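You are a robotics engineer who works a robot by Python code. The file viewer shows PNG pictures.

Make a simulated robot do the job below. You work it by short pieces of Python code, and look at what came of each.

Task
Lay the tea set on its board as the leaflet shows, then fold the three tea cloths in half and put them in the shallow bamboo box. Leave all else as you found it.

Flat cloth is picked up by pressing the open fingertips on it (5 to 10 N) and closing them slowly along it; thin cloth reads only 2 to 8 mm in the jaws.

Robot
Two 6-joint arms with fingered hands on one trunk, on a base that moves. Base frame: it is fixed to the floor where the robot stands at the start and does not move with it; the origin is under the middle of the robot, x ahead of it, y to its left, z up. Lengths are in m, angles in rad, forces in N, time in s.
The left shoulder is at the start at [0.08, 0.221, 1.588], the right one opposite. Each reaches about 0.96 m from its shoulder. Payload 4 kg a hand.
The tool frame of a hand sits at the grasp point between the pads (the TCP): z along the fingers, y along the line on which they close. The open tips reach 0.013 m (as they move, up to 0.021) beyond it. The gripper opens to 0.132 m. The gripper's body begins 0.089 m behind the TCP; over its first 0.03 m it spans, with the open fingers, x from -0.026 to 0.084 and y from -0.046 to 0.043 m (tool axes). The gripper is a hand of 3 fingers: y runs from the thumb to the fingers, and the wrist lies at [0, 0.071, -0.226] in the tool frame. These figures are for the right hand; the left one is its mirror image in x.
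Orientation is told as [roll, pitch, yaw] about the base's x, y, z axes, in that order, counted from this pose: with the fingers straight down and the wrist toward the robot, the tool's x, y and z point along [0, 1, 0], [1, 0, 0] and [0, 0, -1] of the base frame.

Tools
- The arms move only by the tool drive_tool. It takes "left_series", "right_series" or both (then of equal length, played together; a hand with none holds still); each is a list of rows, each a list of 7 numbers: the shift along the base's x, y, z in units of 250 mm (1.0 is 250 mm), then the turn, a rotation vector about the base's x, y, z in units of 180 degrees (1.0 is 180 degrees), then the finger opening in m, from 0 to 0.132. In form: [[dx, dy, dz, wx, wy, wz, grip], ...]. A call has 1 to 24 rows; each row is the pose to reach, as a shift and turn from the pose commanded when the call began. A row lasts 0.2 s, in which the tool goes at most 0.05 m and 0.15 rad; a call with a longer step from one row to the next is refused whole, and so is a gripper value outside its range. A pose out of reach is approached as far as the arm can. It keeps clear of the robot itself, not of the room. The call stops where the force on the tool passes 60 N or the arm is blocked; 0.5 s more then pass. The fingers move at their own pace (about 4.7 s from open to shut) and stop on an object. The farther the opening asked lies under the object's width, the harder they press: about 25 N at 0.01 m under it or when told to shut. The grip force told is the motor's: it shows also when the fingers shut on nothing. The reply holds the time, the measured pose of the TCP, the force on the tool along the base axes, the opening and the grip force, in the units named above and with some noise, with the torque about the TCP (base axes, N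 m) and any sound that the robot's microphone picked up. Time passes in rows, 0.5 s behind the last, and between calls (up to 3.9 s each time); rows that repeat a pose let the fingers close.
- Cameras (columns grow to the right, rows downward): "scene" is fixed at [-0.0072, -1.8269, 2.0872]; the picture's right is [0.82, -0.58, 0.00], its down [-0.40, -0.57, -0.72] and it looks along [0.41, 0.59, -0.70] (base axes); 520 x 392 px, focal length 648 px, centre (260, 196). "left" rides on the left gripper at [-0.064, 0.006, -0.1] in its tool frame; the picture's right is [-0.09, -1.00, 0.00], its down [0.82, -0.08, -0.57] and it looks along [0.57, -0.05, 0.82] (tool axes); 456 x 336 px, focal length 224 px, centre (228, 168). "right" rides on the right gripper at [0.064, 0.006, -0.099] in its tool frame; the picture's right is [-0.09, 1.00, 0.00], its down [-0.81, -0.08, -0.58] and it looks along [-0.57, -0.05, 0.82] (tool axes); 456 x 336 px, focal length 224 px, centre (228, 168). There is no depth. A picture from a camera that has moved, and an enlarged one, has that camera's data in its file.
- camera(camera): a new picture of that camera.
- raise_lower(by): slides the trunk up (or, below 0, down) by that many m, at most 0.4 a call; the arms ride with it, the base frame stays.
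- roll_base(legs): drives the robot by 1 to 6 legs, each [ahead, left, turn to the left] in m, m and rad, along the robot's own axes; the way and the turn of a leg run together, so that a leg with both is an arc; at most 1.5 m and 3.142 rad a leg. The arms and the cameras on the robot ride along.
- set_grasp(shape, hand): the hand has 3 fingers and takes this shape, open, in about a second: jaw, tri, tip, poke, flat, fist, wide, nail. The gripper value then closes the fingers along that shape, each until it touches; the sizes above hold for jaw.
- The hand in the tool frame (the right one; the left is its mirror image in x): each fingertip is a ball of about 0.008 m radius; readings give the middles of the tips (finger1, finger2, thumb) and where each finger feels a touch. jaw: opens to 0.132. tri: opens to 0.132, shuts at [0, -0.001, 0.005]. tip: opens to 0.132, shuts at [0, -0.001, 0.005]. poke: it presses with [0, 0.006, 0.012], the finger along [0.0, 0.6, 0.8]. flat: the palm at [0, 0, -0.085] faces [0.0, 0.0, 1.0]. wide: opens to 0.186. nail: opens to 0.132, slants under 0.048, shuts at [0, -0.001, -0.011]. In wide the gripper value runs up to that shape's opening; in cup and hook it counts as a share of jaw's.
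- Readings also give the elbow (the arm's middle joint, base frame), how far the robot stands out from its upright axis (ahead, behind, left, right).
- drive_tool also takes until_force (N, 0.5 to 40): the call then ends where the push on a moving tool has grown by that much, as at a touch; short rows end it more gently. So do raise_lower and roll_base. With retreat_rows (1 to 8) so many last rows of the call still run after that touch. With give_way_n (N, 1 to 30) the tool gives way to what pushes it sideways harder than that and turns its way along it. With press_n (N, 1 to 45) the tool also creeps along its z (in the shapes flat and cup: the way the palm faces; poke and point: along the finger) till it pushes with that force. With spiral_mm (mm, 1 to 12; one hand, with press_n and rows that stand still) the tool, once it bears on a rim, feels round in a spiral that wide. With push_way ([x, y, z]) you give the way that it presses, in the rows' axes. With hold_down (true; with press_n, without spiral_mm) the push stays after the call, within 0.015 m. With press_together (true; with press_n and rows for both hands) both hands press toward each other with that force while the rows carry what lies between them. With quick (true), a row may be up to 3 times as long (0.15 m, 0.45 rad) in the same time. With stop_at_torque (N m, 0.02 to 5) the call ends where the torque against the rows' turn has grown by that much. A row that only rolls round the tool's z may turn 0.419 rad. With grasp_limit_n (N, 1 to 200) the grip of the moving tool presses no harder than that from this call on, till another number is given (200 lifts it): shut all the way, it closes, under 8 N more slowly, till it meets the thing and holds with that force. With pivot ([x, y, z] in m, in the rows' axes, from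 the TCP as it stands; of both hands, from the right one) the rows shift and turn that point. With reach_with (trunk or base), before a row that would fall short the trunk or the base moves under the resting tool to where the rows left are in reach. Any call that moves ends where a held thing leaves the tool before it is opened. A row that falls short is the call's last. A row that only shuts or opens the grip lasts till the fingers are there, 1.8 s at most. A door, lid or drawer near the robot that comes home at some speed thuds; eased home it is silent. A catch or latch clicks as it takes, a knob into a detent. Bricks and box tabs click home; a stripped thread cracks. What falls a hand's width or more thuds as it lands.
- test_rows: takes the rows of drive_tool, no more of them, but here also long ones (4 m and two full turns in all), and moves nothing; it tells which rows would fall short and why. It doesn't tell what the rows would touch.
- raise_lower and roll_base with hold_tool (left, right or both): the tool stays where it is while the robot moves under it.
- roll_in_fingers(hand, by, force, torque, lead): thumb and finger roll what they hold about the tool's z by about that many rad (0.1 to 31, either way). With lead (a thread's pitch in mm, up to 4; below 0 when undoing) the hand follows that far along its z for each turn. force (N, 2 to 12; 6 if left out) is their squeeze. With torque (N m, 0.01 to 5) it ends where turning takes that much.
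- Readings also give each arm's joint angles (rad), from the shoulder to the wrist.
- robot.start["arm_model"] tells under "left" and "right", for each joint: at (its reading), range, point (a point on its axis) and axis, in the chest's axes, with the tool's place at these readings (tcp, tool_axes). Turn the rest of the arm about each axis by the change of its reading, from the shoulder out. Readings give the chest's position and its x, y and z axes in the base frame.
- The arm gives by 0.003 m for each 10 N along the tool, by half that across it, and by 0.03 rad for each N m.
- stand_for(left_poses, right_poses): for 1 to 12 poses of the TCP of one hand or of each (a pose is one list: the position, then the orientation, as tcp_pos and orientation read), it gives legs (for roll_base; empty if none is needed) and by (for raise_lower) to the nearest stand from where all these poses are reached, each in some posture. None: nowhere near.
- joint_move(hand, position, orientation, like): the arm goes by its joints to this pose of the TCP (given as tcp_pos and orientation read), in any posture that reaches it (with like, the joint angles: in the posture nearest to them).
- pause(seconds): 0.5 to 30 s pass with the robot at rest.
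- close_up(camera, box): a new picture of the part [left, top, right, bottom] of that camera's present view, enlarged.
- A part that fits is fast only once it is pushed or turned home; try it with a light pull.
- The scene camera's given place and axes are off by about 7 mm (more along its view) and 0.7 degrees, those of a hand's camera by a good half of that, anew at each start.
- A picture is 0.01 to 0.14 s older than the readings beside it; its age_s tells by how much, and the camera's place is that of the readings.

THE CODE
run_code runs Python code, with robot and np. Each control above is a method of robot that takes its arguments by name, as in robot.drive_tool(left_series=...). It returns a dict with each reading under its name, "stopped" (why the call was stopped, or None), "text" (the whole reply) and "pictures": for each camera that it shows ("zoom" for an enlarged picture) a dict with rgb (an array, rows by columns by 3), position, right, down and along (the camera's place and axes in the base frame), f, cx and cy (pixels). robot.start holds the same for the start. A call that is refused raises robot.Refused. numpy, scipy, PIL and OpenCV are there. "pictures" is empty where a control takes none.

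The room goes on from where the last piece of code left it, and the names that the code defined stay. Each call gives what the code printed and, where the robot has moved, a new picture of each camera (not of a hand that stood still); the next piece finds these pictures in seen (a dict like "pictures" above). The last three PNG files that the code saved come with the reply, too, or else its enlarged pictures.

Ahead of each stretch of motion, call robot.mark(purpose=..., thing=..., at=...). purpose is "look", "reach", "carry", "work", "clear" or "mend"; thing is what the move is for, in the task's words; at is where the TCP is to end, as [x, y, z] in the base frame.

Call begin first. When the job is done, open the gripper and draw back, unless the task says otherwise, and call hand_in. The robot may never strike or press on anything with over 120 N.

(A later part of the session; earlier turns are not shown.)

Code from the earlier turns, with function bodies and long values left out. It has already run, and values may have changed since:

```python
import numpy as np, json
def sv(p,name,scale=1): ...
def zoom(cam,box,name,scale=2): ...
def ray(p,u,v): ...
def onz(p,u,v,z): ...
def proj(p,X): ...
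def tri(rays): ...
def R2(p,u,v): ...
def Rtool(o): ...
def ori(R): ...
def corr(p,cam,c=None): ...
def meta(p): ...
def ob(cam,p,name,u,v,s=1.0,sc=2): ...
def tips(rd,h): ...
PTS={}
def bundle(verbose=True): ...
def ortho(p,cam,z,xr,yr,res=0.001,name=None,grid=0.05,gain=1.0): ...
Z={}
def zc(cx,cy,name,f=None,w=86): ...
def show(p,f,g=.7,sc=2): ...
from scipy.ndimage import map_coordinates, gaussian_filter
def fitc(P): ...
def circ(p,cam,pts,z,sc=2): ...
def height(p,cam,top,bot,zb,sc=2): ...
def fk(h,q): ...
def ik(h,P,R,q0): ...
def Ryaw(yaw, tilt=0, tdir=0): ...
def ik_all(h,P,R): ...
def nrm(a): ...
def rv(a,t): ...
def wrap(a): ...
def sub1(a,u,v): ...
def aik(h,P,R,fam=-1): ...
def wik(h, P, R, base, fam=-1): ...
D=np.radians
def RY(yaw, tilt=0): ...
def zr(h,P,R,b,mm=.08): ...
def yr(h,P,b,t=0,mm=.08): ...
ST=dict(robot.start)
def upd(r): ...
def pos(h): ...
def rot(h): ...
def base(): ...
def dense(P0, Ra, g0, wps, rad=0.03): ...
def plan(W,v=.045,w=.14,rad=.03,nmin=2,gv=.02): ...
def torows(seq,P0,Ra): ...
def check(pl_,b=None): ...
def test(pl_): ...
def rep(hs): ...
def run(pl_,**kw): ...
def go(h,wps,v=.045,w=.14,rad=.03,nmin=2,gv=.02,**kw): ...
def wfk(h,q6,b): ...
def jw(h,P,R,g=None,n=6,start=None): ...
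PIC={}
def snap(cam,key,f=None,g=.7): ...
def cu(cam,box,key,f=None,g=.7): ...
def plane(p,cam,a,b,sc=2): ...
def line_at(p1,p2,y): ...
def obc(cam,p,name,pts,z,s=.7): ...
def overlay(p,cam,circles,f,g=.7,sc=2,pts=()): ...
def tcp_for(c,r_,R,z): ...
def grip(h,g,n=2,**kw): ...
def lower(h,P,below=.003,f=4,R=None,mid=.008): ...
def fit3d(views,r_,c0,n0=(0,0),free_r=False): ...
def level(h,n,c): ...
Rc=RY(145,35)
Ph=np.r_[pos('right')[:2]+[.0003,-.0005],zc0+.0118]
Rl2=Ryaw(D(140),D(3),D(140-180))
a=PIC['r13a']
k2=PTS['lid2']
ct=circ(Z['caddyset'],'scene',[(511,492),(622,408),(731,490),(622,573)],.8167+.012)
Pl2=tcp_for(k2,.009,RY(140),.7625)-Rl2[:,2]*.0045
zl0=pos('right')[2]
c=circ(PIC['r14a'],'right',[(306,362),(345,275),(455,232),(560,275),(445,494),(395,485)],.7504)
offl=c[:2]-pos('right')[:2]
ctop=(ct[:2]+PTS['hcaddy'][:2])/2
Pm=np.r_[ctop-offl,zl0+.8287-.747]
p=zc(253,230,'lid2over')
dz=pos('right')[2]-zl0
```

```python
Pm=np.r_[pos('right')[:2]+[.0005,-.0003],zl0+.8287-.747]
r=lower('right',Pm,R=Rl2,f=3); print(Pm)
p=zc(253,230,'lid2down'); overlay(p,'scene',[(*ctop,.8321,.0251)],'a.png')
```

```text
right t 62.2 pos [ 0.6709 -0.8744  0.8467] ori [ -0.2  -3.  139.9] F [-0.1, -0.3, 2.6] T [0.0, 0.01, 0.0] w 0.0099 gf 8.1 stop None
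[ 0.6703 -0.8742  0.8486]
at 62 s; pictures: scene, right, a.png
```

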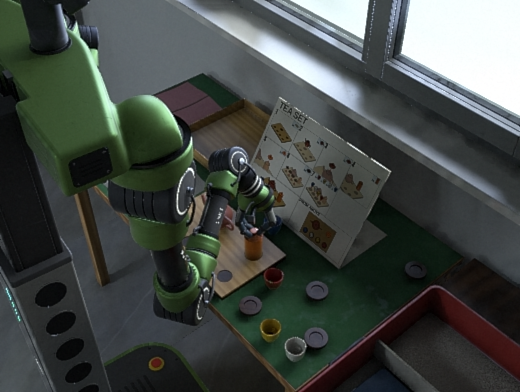

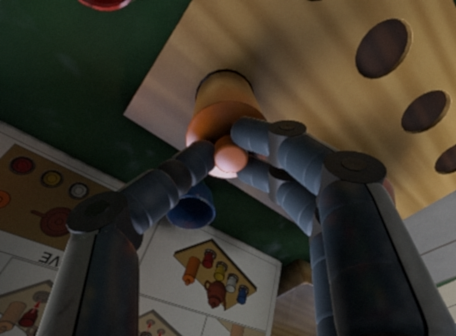

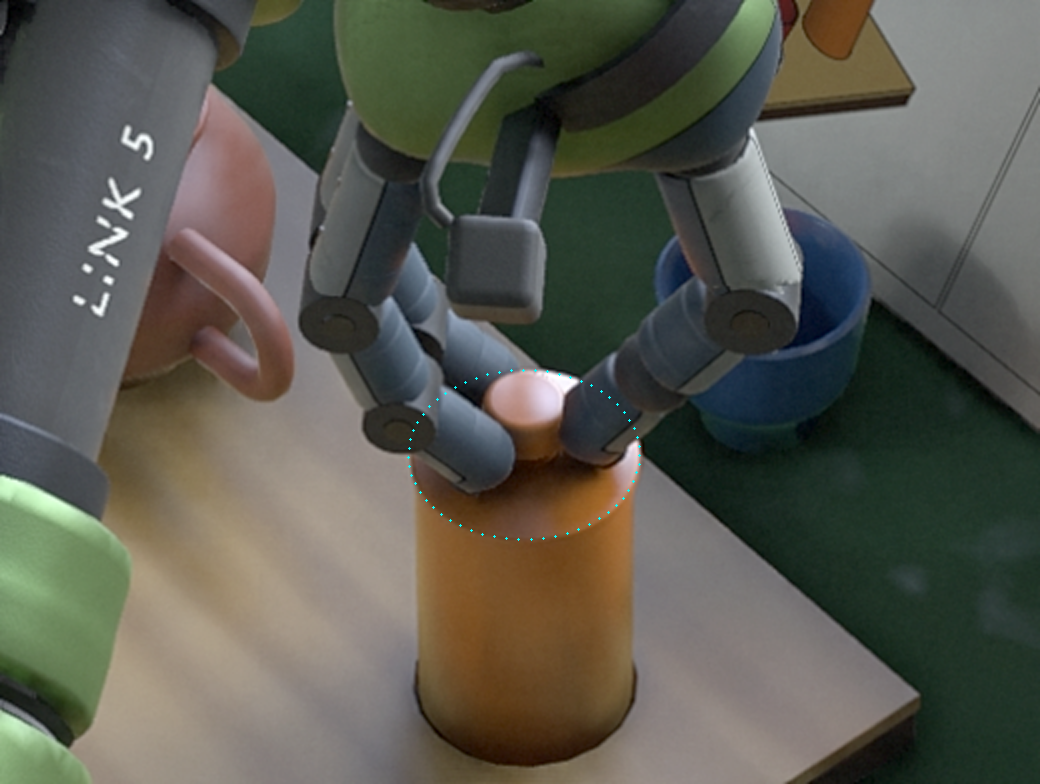

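```python
robot.mark(purpose='clear',thing='caddy lid',at=list(pos('right')+[0,0,.035]))
grip('right',.034,1)
Rs=RY(150); ZS=.7598
Ps=tcp_for(PTS['s1_top'],.029,Rs,ZS)
robot.mark(purpose='reach',thing='saucer',at=list(Ps))
go('right',[(pos('right')+[0,0,.04],None,.042),((.585,-.98,.87),RY(147),.066),(Ps+[0,0,.06],Rs,.078),(Ps+[0,0,.03],Rs,.078)],v=.03,rad=.03,gv=.008)
cu('right',[110,20,350,200],'r16a','a.png',.55); zc(253,240,'caddydone','b.png')
s=PTS['s1_top']; overlay(PIC['r16a'],'right',[(*s,.029),(*s,.0168)],'a.png',.55)
```

```text
right t 63.5 pos [ 0.6709 -0.8742  0.8459] ori [ -0.2  -3.  139.9] F [0.2, 0.1, 0.6] T [-0.01, 0.03, 0.0] w 0.036 gf 0.1 stop None
['right_fingertips: [[0.0118, 0.0245, 0.0052], [-0.0124, 0.025, 0.0051], [0.0001, -0.0266, 0.0046]]']
right rows 10 min margin 0.14 at 1 q [-0.64  0.03  2.09 -0.66 -1.87 -2.09] max dq 0.11 elbow z 0.96
right t 66.0 pos [ 0.5633 -1.0092  0.7907] ori [  0.1  -0.2 149.8] F [-0.2, 0.2, 0.5] T [-0.02, -0.04, 0.0] w 0.0772 gf 0.1 stop None
at 66 s; pictures: scene, right, b.png, a.png
```

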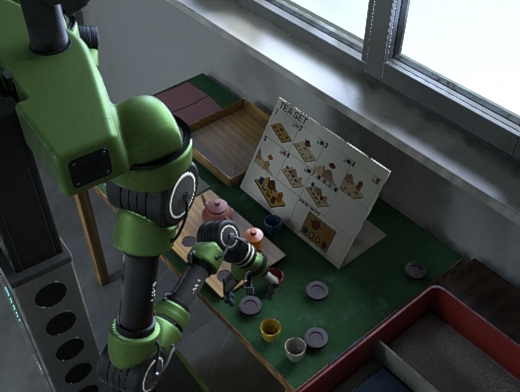

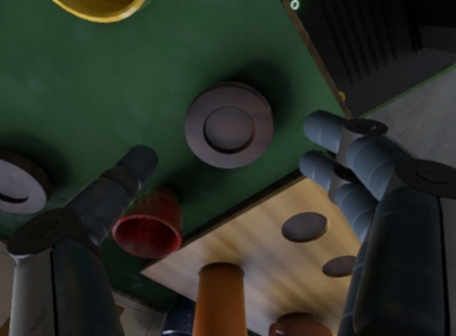

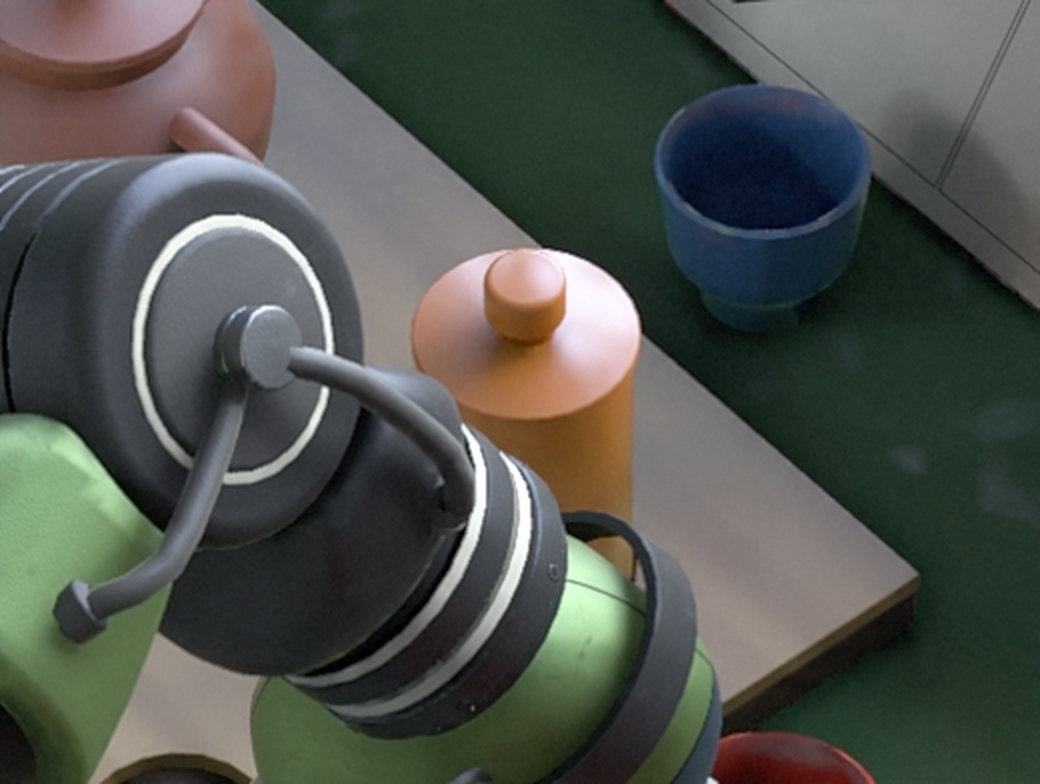

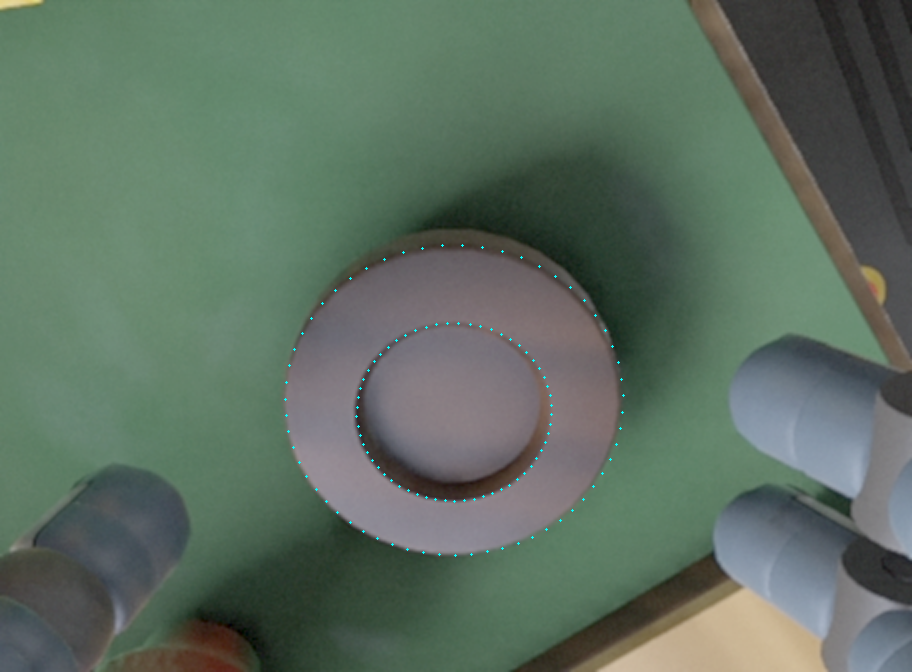

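```python
go('right',[(Ps,Rs,.074)],v=.015)
r=grip('right',.04,2,grasp_limit_n=9)
cu('right',[110,30,350,230],'r17a','a.png',.55); zs0=pos('right')[2]
s=PTS['s1_top']; overlay(PIC['r17a'],'right',[(*s,.029),(*s,.0168)],'a.png',.55)
```

```text
right rows 4 min margin 0.33 at 0 q [-0.48 -0.49  2.23 -0.58 -1.36 -2.13] max dq 0.03 elbow z 0.99
right t 67.2 pos [ 0.5641 -1.0089  0.7592] ori [ -0.2   0.2 150.2] F [-0.1, 0.1, 0.2] T [-0.03, -0.03, -0.01] w 0.0735 gf 0.0 stop None
right t 68.9 pos [ 0.564  -1.0089  0.7593] ori [ -0.2   0.2 150.2] F [0.0, 0.0, 0.2] T [0.0, 0.01, 0.0] w 0.0502 gf 9.1 stop None
['right_fingertips: [[0.0124, 0.0349, 0.005], [-0.0121, 0.0343, 0.0065], [-0.0002, -0.0333, 0.004]]', 'right_touch: [[0.0091, 0.0294, 0.0048], [-0.009, 0.0283, 0.0065], [-0.0004, -0.0275, 0.0052]]']
at 69 s; pictures: scene, right, a.png
```

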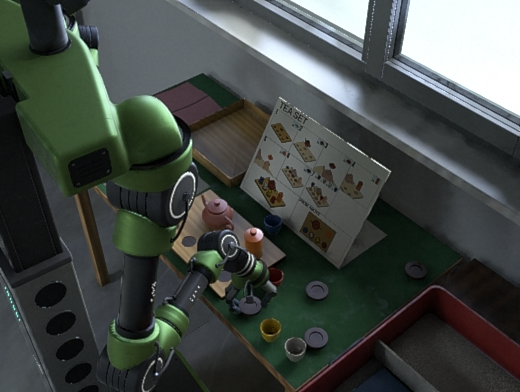

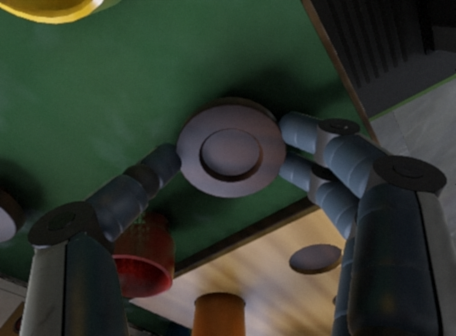

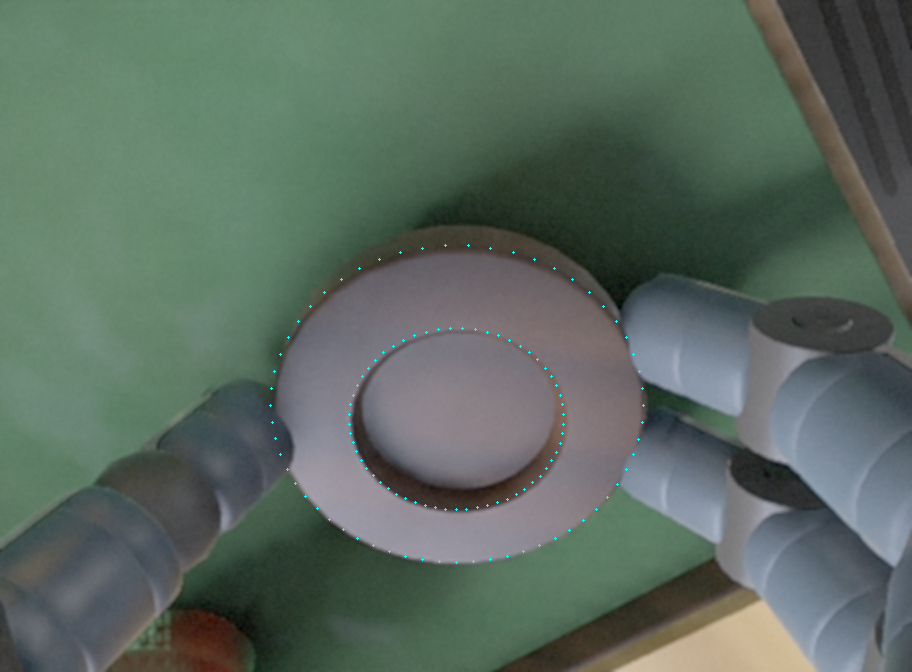

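```python
def findc(p,cam,c,radii,span=.004,step=.00025):
    q=corr(p,cam); im=gaussian_filter(np.asarray(p['rgb']).astype(float),(.7,.7,0)); t=np.linspace(0,2*np.pi,90,endpoint=False); e=np.c_[np.cos(t),np.sin(t),0*t]
    ds=np.arange(-span,span+1e-9,step); DX,DY=np.meshgrid(ds,ds,indexing='ij'); C=np.array(c,float)+np.stack([DX,DY,0*DX],-1)[:,:,None,:]
    sc=0
    for r_ in radii:
        vals=[]
        for rr in (r_-.0005,r_+.0005):
            uv=proj(q,C+rr*e)-.5
            vals.append(np.stack([map_coordinates(im[...,k],[uv[...,1],uv[...,0]],order=1,mode='nearest') for k in range(3)],-1))
        sc=sc+np.sqrt(np.linalg.norm(vals[0]-vals[1],axis=-1)).mean(-1)
    i,j=np.unravel_index(sc.argmax(),sc.shape); return np.array(c,float)+[ds[i],ds[j],0]
c=findc(PIC['r17a'],'right',PTS['s1_top'],[.0288,.0168]); print(c,PTS['s1_top'])
offs=c[:2]-pos('right')[:2]
def saucer_over(hk,wps):
    global Ph
    Ph=np.r_[PTS[hk][:2]-offs,zs0+.012]
    robot.mark(purpose='carry',thing='saucer',at=list(Ph))
    go('right',wps+[(Ph+[-.004,0,.042],Rs),(Ph+[0,0,.016],Rs)],v=.04,rad=.035)
    p=cu('right',[110,30,350,230],'ov'); h=PTS[hk]; zt=PTS['s1_top'][2]+pos('right')[2]-zs0
    c=findc(p,'right',[h[0],h[1],zt],[.0288,.0168]); print('saucer - recess',c[:2]-h[:2])
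    overlay(p,'right',[(*c,.029),(*c,.0168),(*h,.0213)],'a.png',.55); return c
c=saucer_over('h1',[(pos('right')+[-.003,0,.055],Rs),((.535,-.80,.82),Rs)])
snap('right','r18'); overlay(PIC['r18'],'right',[(*PTS[k],.0213) for k in['h1','h2','h3']],'b.png',.55)
```

```text
[ 0.563  -1.0079  0.7584] [ 0.563  -1.0084  0.7584]
right rows 12 min margin 0.10 at 8 q [-1.19  0.09  1.81 -0.74 -1.91 -1.68] max dq 0.16 elbow z 0.96
right t 71.8 pos [ 0.546  -0.6529  0.7865] ori [  0.3   0.2 150.2] F [-0.2, -0.1, 0.2] T [0.02, -0.03, 0.0] w 0.0502 gf 9.2 stop None
saucer - recess [ 0.     -0.0002]
at 72 s; pictures: scene, right, a.png, b.png
```

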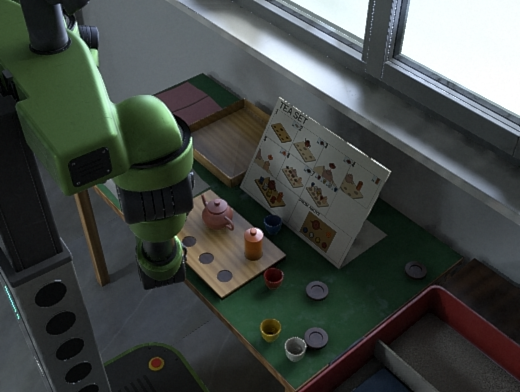

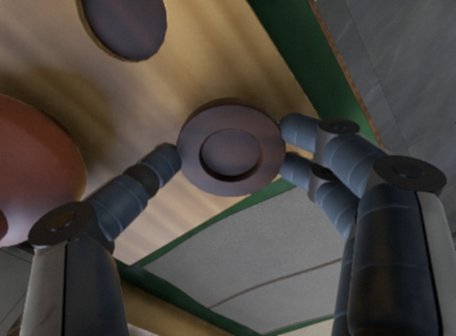

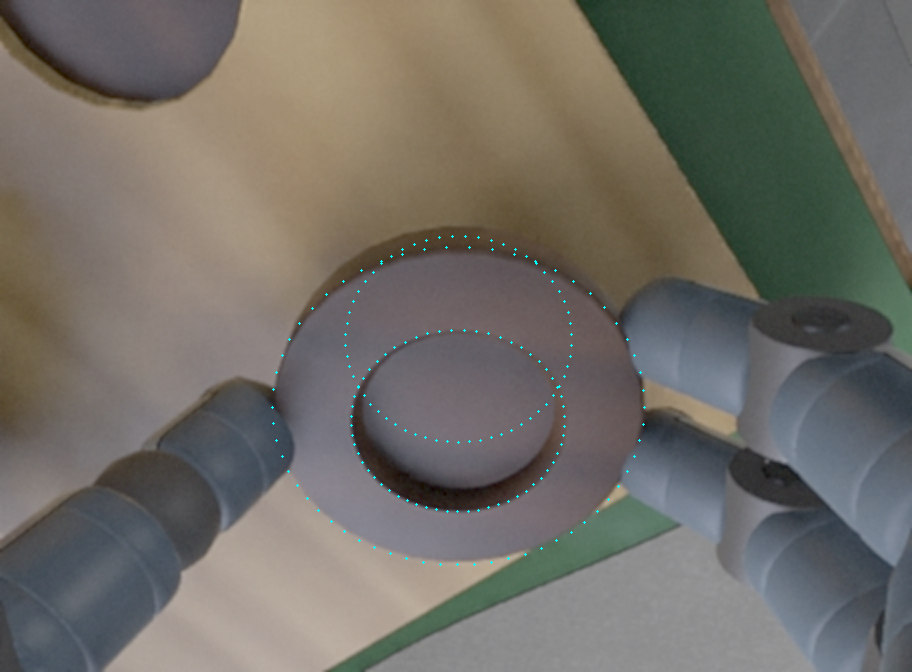

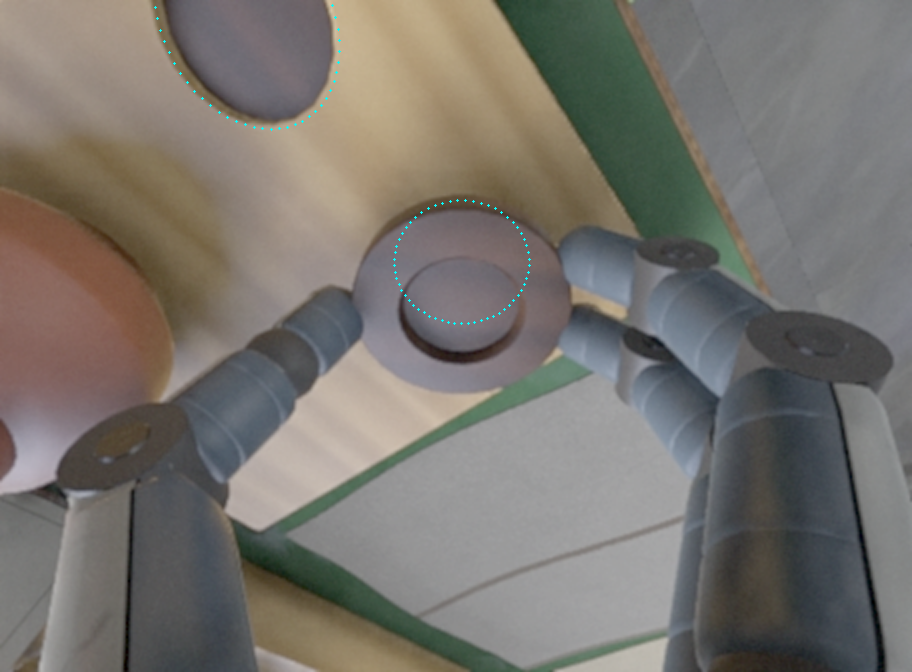

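```python
e=circ(PIC['r18'],'right',[(153,5),(175,68),(215,110),(268,125),(315,100),(333,45),(328,5)],.7568); print(e,PTS['h2'])
dd=np.clip(e[:2]-PTS['h2'][:2],-.0015,.0015)
Ph=np.r_[pos('right')[:2]+PTS['h1'][:2]-c[:2]+dd*.8,zs0+.012]
r=lower('right',Ph,R=Rs,f=3); print('rise',pos('right')[2]-zs0)
cu('right',[110,30,350,230],'dn','a.png',.55)
```

```text
[ 0.5515 -0.7327  0.021 ] [ 0.551  -0.7317  0.757 ]
right t 73.8 pos [ 0.547  -0.6532  0.7715] ori [ -0.1  -0.3 149.7] F [-0.2, 0.3, 0.0] T [-0.05, -0.03, 0.0] w 0.0502 gf 9.3 stop stopped in row 6 (right hand): the force on the tool changed by as much as was asked; the commanded pose now lies on the row's line, as far along as the tool got
rise 0.012199999999999989
at 74 s; pictures: scene, right, a.png
```

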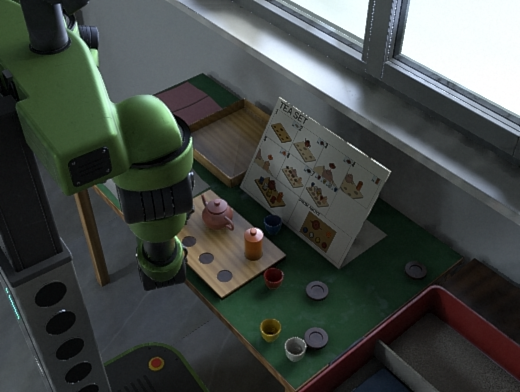

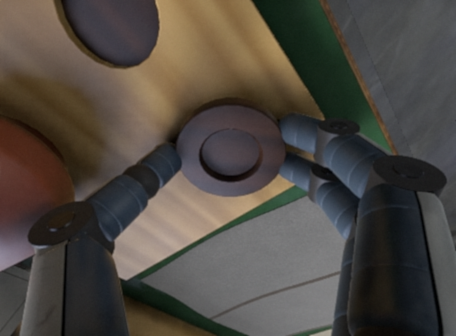

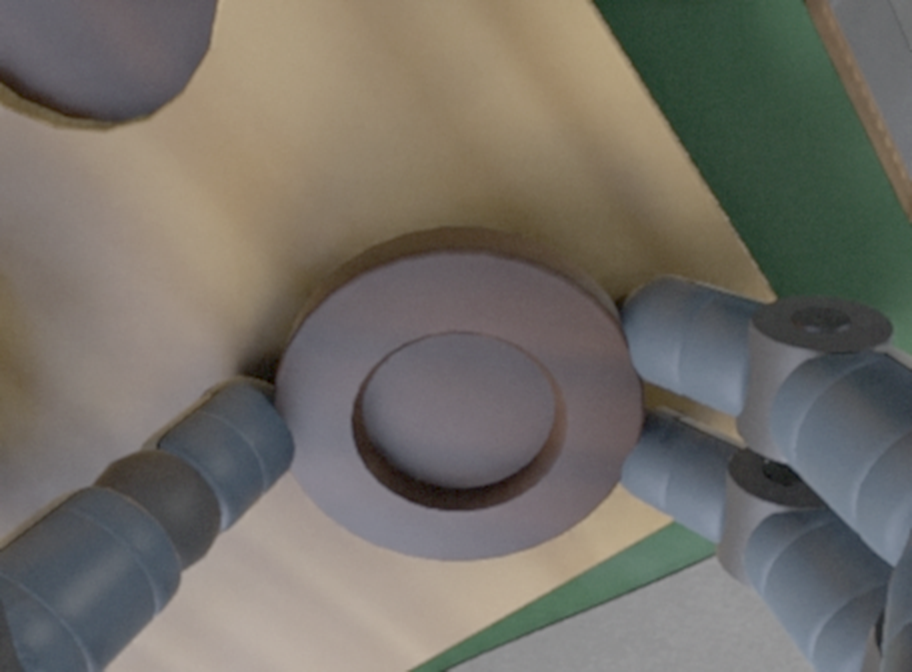

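```python
_plan=plan
def plan(W,v=.045,w=.14,rad=.03,nmin=2,gv=.02):
    if np.ndim(v):
        v=np.repeat(np.array(v,float),60); v=gaussian_filter(v,12,mode='nearest')
    return _plan(W,v,w,rad,nmin,gv)
def saucer_pick(sk,wps,R=None):
    global offs,zs0
    R=Rs if R is None else R
    robot.mark(purpose='clear',thing='saucer',at=list(pos('right')+[0,0,.05]))
    grip('right',.072,1)
    Ps=tcp_for(PTS[sk],.029,R,ZS)
    robot.mark(purpose='reach',thing='saucer',at=list(Ps))
    w=[(pos('right')+[-.003,0,.06],None,.072)]+wps+[(Ps+[0,0,.07],R,.076),(Ps,R,.075)]
    r=go('right',w,v=[.035]+[.045]*(len(w)-2)+[.022],rad=.04)
    if r['stopped']: return
    grip('right',.04,2,grasp_limit_n=9)
    p=cu('right',[110,30,350,230],'pk'); zs0=pos('right')[2]
    c=findc(p,'right',PTS[sk],[.0288,.0168]); print(c,PTS[sk]); offs=c[:2]-pos('right')[:2]
    overlay(p,'right',[(*c,.029),(*c,.0168)],'a.png',.55)
saucer_pick('s2_top',[((.545,-.93,.84),Rs,.074)])
zc(190,240,'s1set','b.png')
```

```text
right t 74.9 pos [ 0.5469 -0.6533  0.7717] ori [ -0.2  -0.3 149.7] F [-0.4, 0.5, 0.1] T [-0.07, -0.06, 0.0] w 0.0716 gf 0.1 stop None
['right_fingertips: [[0.0125, 0.0435, 0.006], [-0.0118, 0.0439, 0.0056], [0.0001, -0.0451, 0.0038]]']
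right rows 17 min margin 0.07 at 2 q [-1.2   0.15  1.78 -0.74 -1.94 -1.7 ] max dq 0.18 elbow z 0.96
right t 78.8 pos [ 0.7302 -1.0712  0.7596] ori [  0.    0.  150.1] F [-0.1, 0.2, 0.3] T [-0.02, -0.01, 0.0] w 0.075 gf 0.1 stop None
right t 80.0 pos [ 0.7301 -1.0706  0.7593] ori [  0.    0.1 150.1] F [-0.1, 0.2, 0.2] T [-0.02, -0.03, -0.01] w 0.0518 gf 9.3 stop None
['right_fingertips: [[0.0125, 0.0348, 0.0058], [-0.0121, 0.0354, 0.0046], [0.0001, -0.0336, 0.0028]]', 'right_touch: [[0.01, 0.0283, 0.0059], [-0.0082, 0.0289, 0.0062], [-0.0002, -0.0268, 0.0033]]']
[ 0.7292 -1.0686  0.7585] [ 0.7297 -1.0701  0.7585]
at 80 s; pictures: scene, right, a.png, b.png
```

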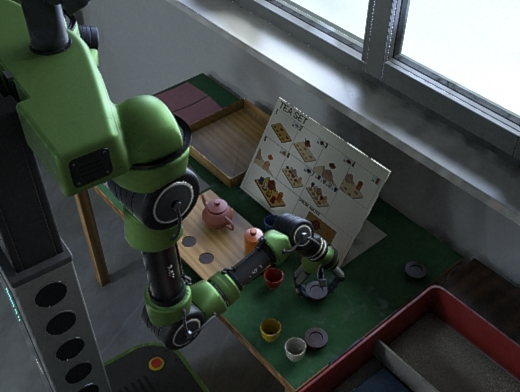

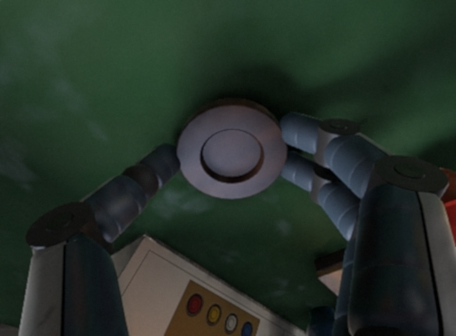

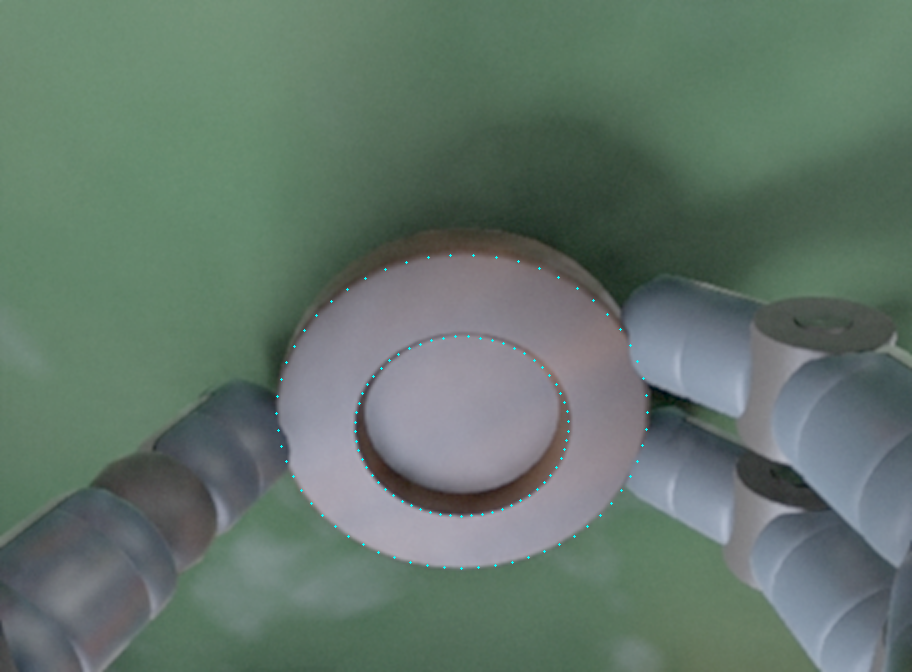

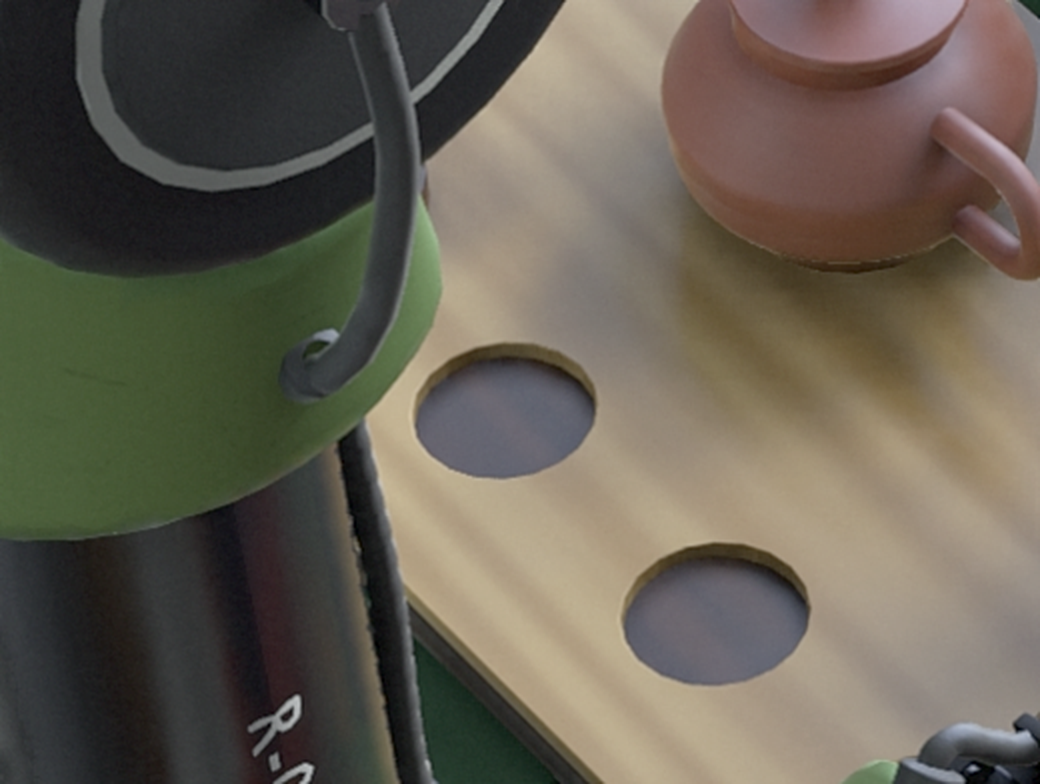

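```python
BIAS=np.array([.0004,-.0007])
def saucer_put(hk,wps):
    global Ph
    c=saucer_over(hk,wps)
    if ST['stopped']: return
    d=PTS[hk][:2]-c[:2]+BIAS
    if np.abs(d).max()>.0035: print('large offset, look first'); return
    Ph=np.r_[pos('right')[:2]+d,zs0+.012]
    lower('right',Ph,R=Rs,f=3); print('rise',pos('right')[2]-zs0)
    cu('right',[60,20,400,260],'dn','b.png',.55)
saucer_put('h2',[(pos('right')+[0,0,.075],Rs),((.55,-.93,.835),Rs)])
```

```text
right rows 14 min margin 0.13 at 11 q [-1.13  0.    1.91 -0.73 -1.88 -1.74] max dq 0.16 elbow z 0.96
right t 83.3 pos [ 0.5515 -0.7336  0.7873] ori [  0.1   0.1 150. ] F [-0.3, 0.4, 0.3] T [-0.06, -0.03, 0.0] w 0.0518 gf 9.1 stop None
saucer - recess [-0.0002  0.    ]
right t 85.3 pos [ 0.5533 -0.7344  0.7715] ori [  0.    0.  150.1] F [-0.2, 0.2, 0.1] T [-0.02, -0.03, 0.01] w 0.0518 gf 8.4 stop stopped in row 6 (right hand): the force on the tool changed by as much as was asked; the commanded pose now lies on the row's line, as far along as the tool got
rise 0.012199999999999989
at 85 s; pictures: scene, right, a.png, b.png
```

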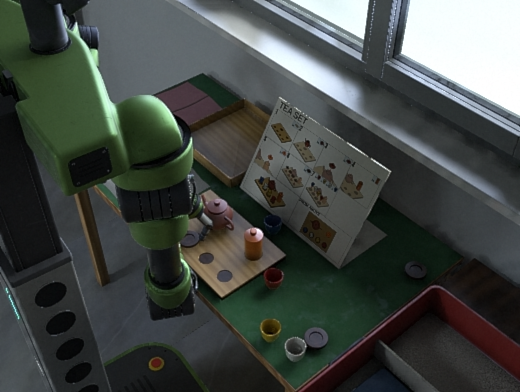

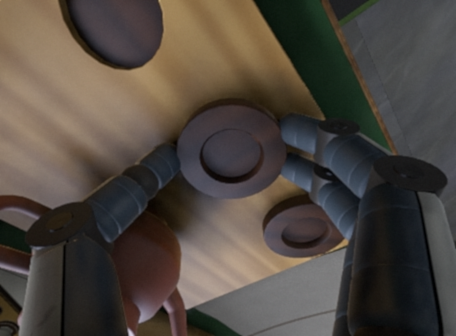

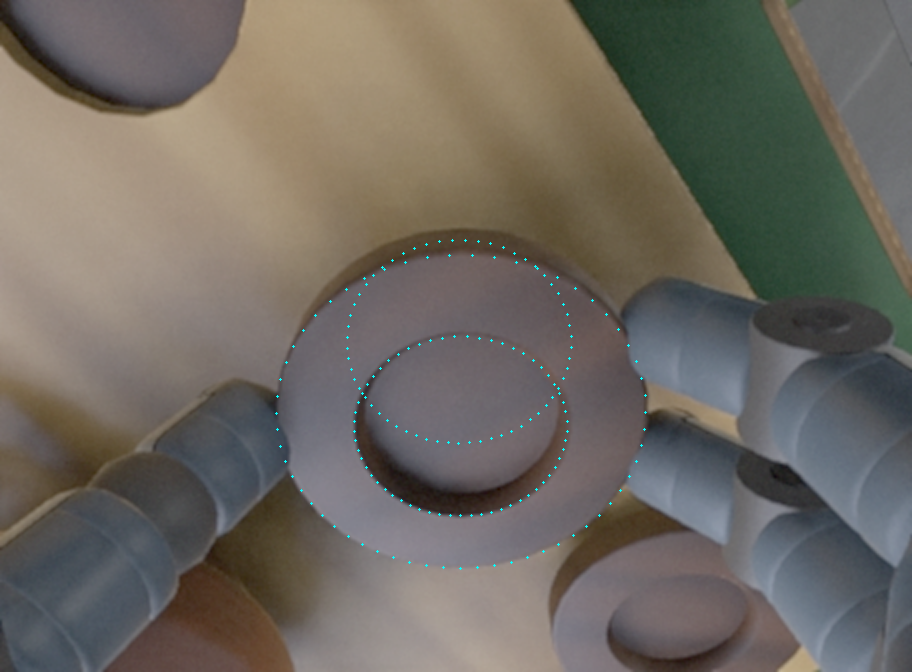

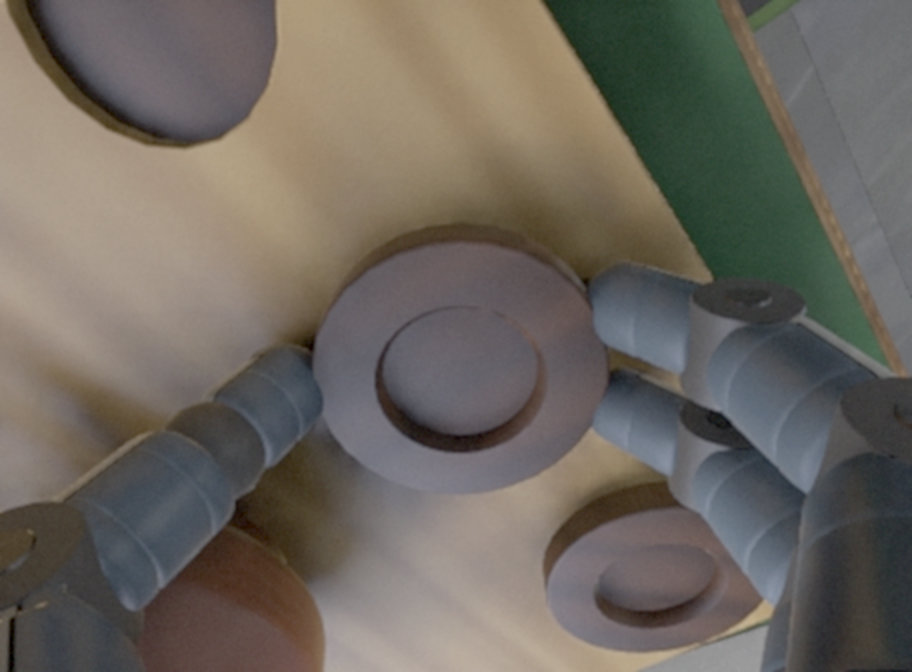

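```python
PLACED={'h1':np.array([.5470-.0010,-.6532+.0010]),'h2':pos('right')[:2]+offs}
R3=RY(114)
saucer_pick('s3_top',[((.555,-.97,.84),RY(135),.074)],R3)
offs=(Rs@R3.T@np.r_[offs,0])[:2]
```

```text
right t 86.9 pos [ 0.5524 -0.7339  0.7712] ori [  0.    0.  150.1] F [-0.3, 0.1, 1.2] T [0.03, 0.03, 0.02] w 0.0719 gf 0.1 stop None
['right_fingertips: [[0.0123, 0.0454, 0.0048], [-0.0126, 0.0438, 0.0053], [0.0002, -0.0445, 0.0047]]', 'right_touch: [[0.0108, 0.0469, 0.0139], -, -]']
right rows 16 min margin 0.08 at 2 q [-1.1  -0.02  1.98 -0.75 -1.93 -1.76] max dq 0.19 elbow z 0.96
right t 90.7 pos [ 0.6358 -1.1806  0.7597] ori [ -0.2  -0.1 113.9] F [0.1, 0.3, 0.5] T [-0.02, 0.01, 0.0] w 0.0741 gf 0.0 stop None
right t 91.9 pos [ 0.636  -1.1805  0.7599] ori [ -0.2  -0.1 113.9] F [0.1, 0.4, 0.4] T [-0.02, 0.01, 0.01] w 0.0508 gf 8.8 stop None
['right_fingertips: [[0.0119, 0.0329, 0.0053], [-0.0119, 0.0338, 0.0053], [0.0006, -0.0333, 0.0044]]', 'right_touch: [[0.01, 0.0279, 0.0063], [-0.0105, 0.0292, 0.0045], [-0.0012, -0.0274, 0.005]]']
[ 0.6364 -1.1791  0.7587] [ 0.6356 -1.1793  0.7587]
at 92 s; pictures: scene, right, a.png
```

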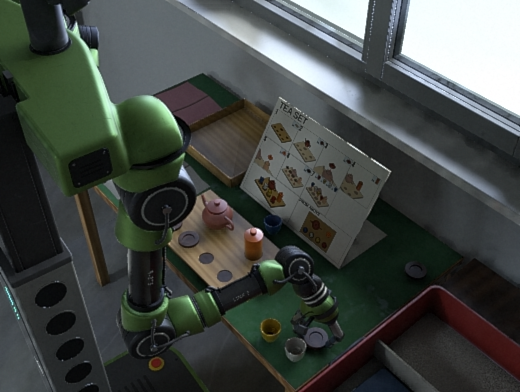

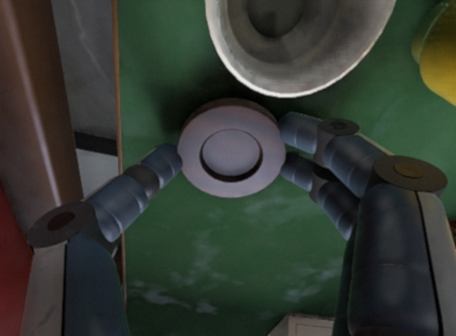

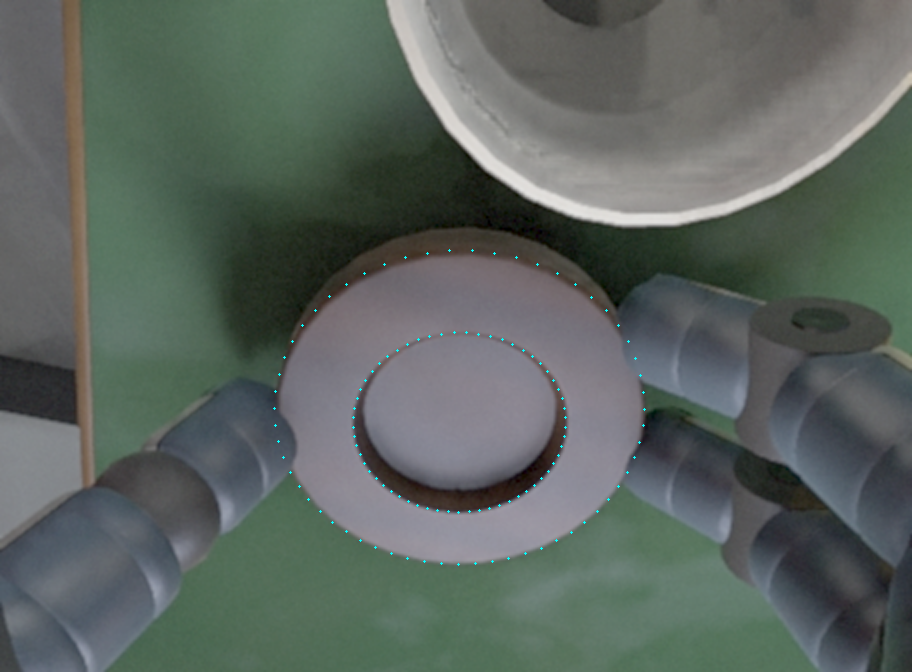

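```python
saucer_put('h3',[(pos('right')+[.003,0,.08],R3),((.56,-.95,.835),RY(142))])
```

```text
right rows 13 min margin 0.19 at 10 q [-1.   -0.16  2.09 -0.72 -1.82 -1.82] max dq 0.16 elbow z 0.96
right t 95.0 pos [ 0.5578 -0.8132  0.7879] ori [  0.2   0.2 149.9] F [-0.2, -0.1, 0.2] T [0.02, -0.04, 0.01] w 0.0505 gf 9.3 stop None
saucer - recess [0. 0.]
right t 97.0 pos [ 0.5585 -0.8136  0.7718] ori [  0.1  -0.4 149.8] F [-0.1, 0.2, 0.7] T [-0.02, 0.03, 0.01] w 0.0505 gf 9.4 stop stopped in row 6 (right hand): the force on the tool changed by as much as was asked; the commanded pose now lies on the row's line, as far along as the tool got
rise 0.011900000000000022
at 97 s; pictures: scene, right, a.png, b.png
```

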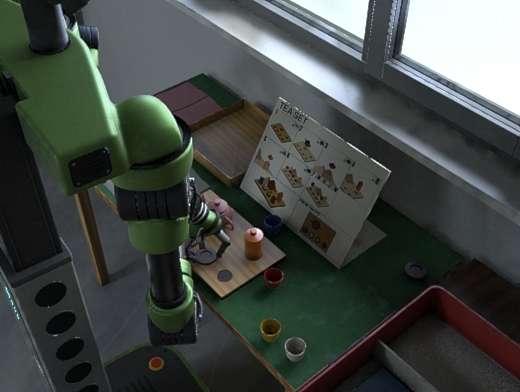

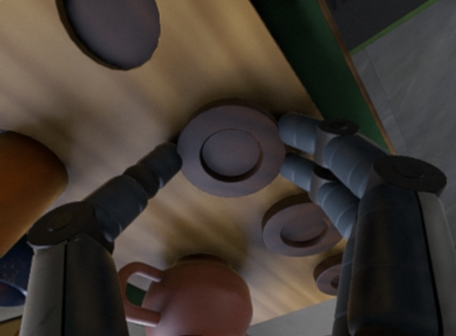

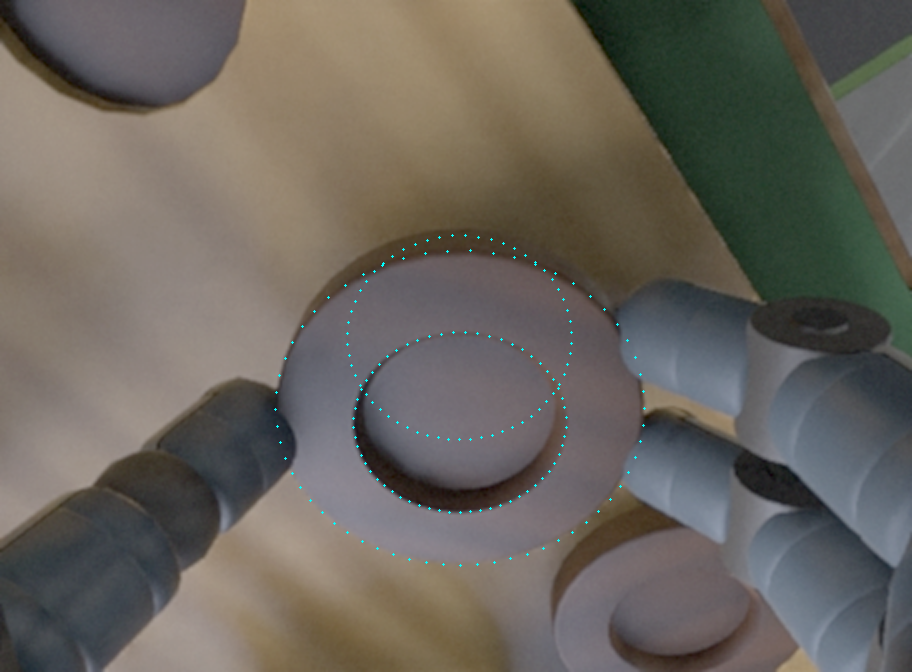

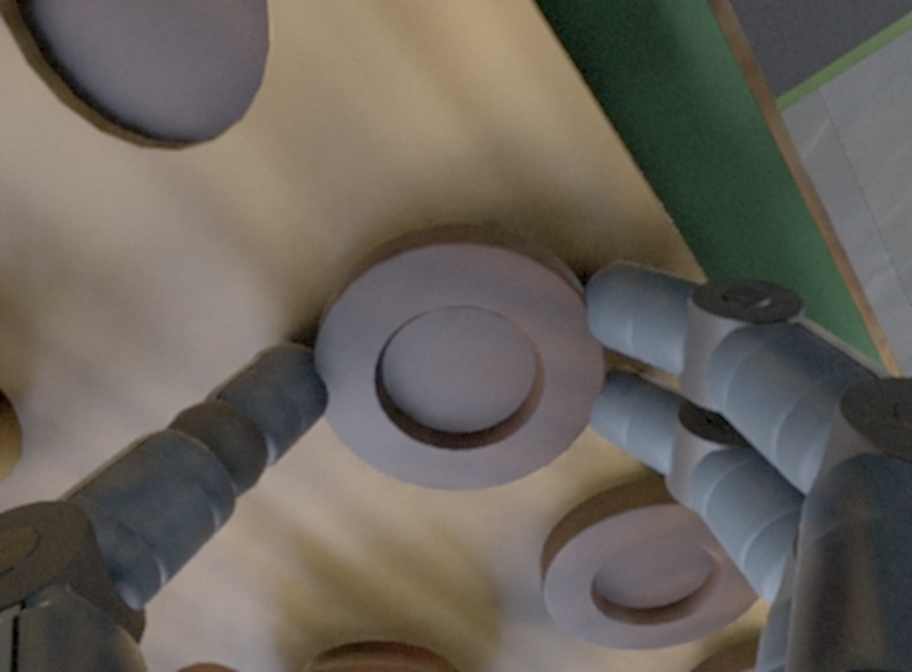

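```python
PLACED['h3']=pos('right')[:2]+offs
print(wik('right',tcp_for(PTS['s4_top'],.029,Rs,ZS),Rs,base()))
saucer_pick('s4_top',[((.565,-.96,.84),Rs,.074),((.82,-1.15,.84),Rs,.075)])
```

```text
(array([ 0.1143,  0.7053,  0.7015, -0.3636, -0.7864, -2.5624]), np.float64(0.40154430434748695), array([ 0.5947, -1.0964,  1.0777]), array([ 0.9237, -1.1362,  0.9855]))
right t 98.2 pos [ 0.5584 -0.8136  0.7719] ori [  0.1  -0.3 149.8] F [0.1, 0.2, 0.5] T [-0.03, 0.03, 0.01] w 0.0707 gf 0.0 stop None
['right_fingertips: [[0.0123, 0.0423, 0.005], [-0.0118, 0.0439, 0.0062], [-0.0003, -0.0446, 0.0041]]']
right rows 20 min margin 0.17 at 1 q [-1.02 -0.12  2.05 -0.72 -1.84 -1.83] max dq 0.22 elbow z 0.96
right t 102.8 pos [ 0.9852 -1.1724  0.759 ] ori [ -0.3  -0.1 150.3] F [-0.3, 0.3, 0.6] T [-0.06, -0.05, 0.01] w 0.075 gf 0.0 stop None
right t 104.0 pos [ 0.9847 -1.1721  0.759 ] ori [ -0.3  -0.1 150.3] F [0.0, 0.5, 0.5] T [-0.09, 0.01, 0.01] w 0.0515 gf 8.9 stop None
['right_fingertips: [[0.0121, 0.0346, 0.0058], [-0.0121, 0.0349, 0.0042], [-0.0007, -0.0337, 0.004]]', 'right_touch: [[0.0106, 0.0288, 0.0054], [-0.0105, 0.0293, 0.0068], [-0.0011, -0.0268, 0.0043]]']
[ 0.9841 -1.1697  0.7588] [ 0.9841 -1.171   0.7588]
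at 104 s; pictures: scene, right, a.png
```

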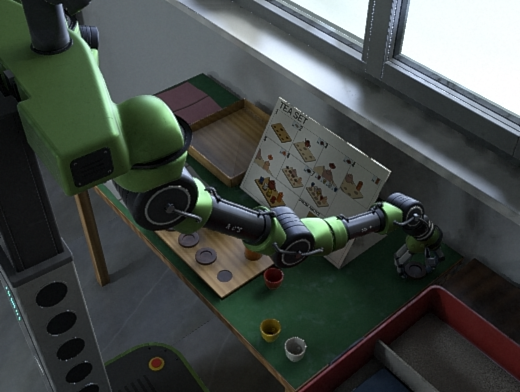

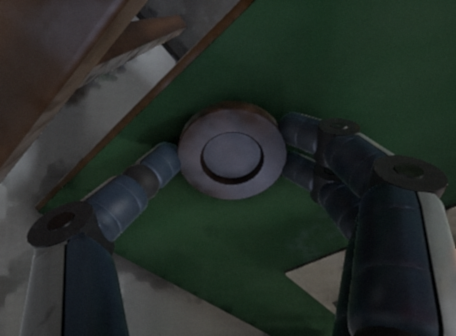

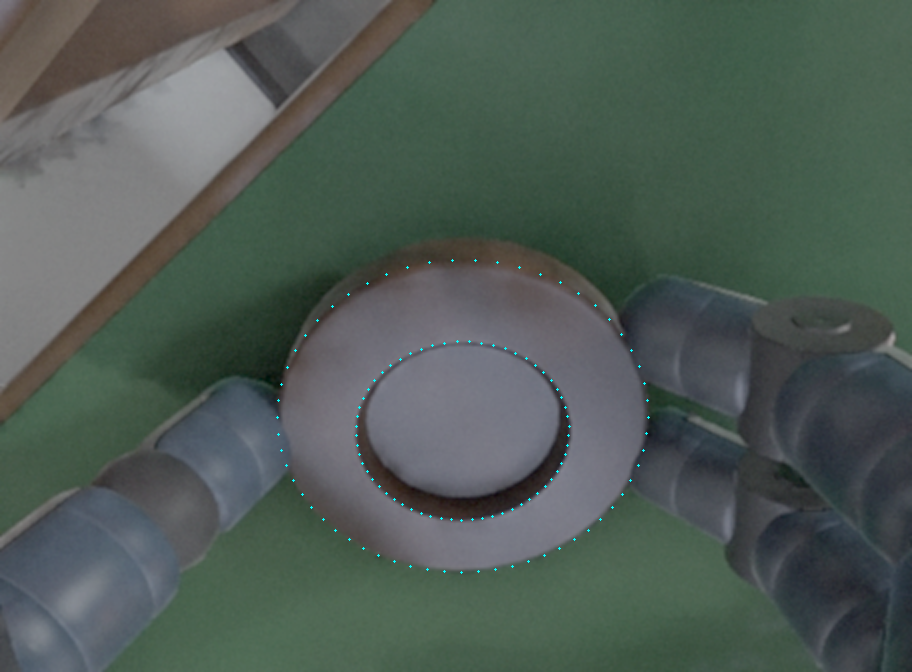

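```python
saucer_put('h4',[(pos('right')+[-.005,0,.07],Rs),((.80,-1.14,.838),Rs),((.59,-.96,.835),Rs)])
```

```text
right rows 17 min margin 0.27 at 5 q [ 0.1   0.19  1.74 -0.28 -1.29 -2.73] max dq 0.23 elbow z 0.96
right t 107.9 pos [ 0.5638 -0.8939  0.7876] ori [  0.3   0.1 150.2] F [0.2, 0.3, 0.0] T [-0.06, 0.02, 0.01] w 0.0515 gf 9.2 stop None
saucer - recess [0. 0.]
right t 109.8 pos [ 0.5645 -0.8939  0.7712] ori [ -0.2   0.  149.7] F [-0.7, 0.3, 1.6] T [-0.01, 0.02, 0.01] w 0.0515 gf 9.1 stop stopped in row 6 (right hand): the force on the tool changed by as much as was asked; the commanded pose now lies on the row's line, as far along as the tool got
rise 0.012199999999999989
at 110 s; pictures: scene, right, a.png, b.png
```

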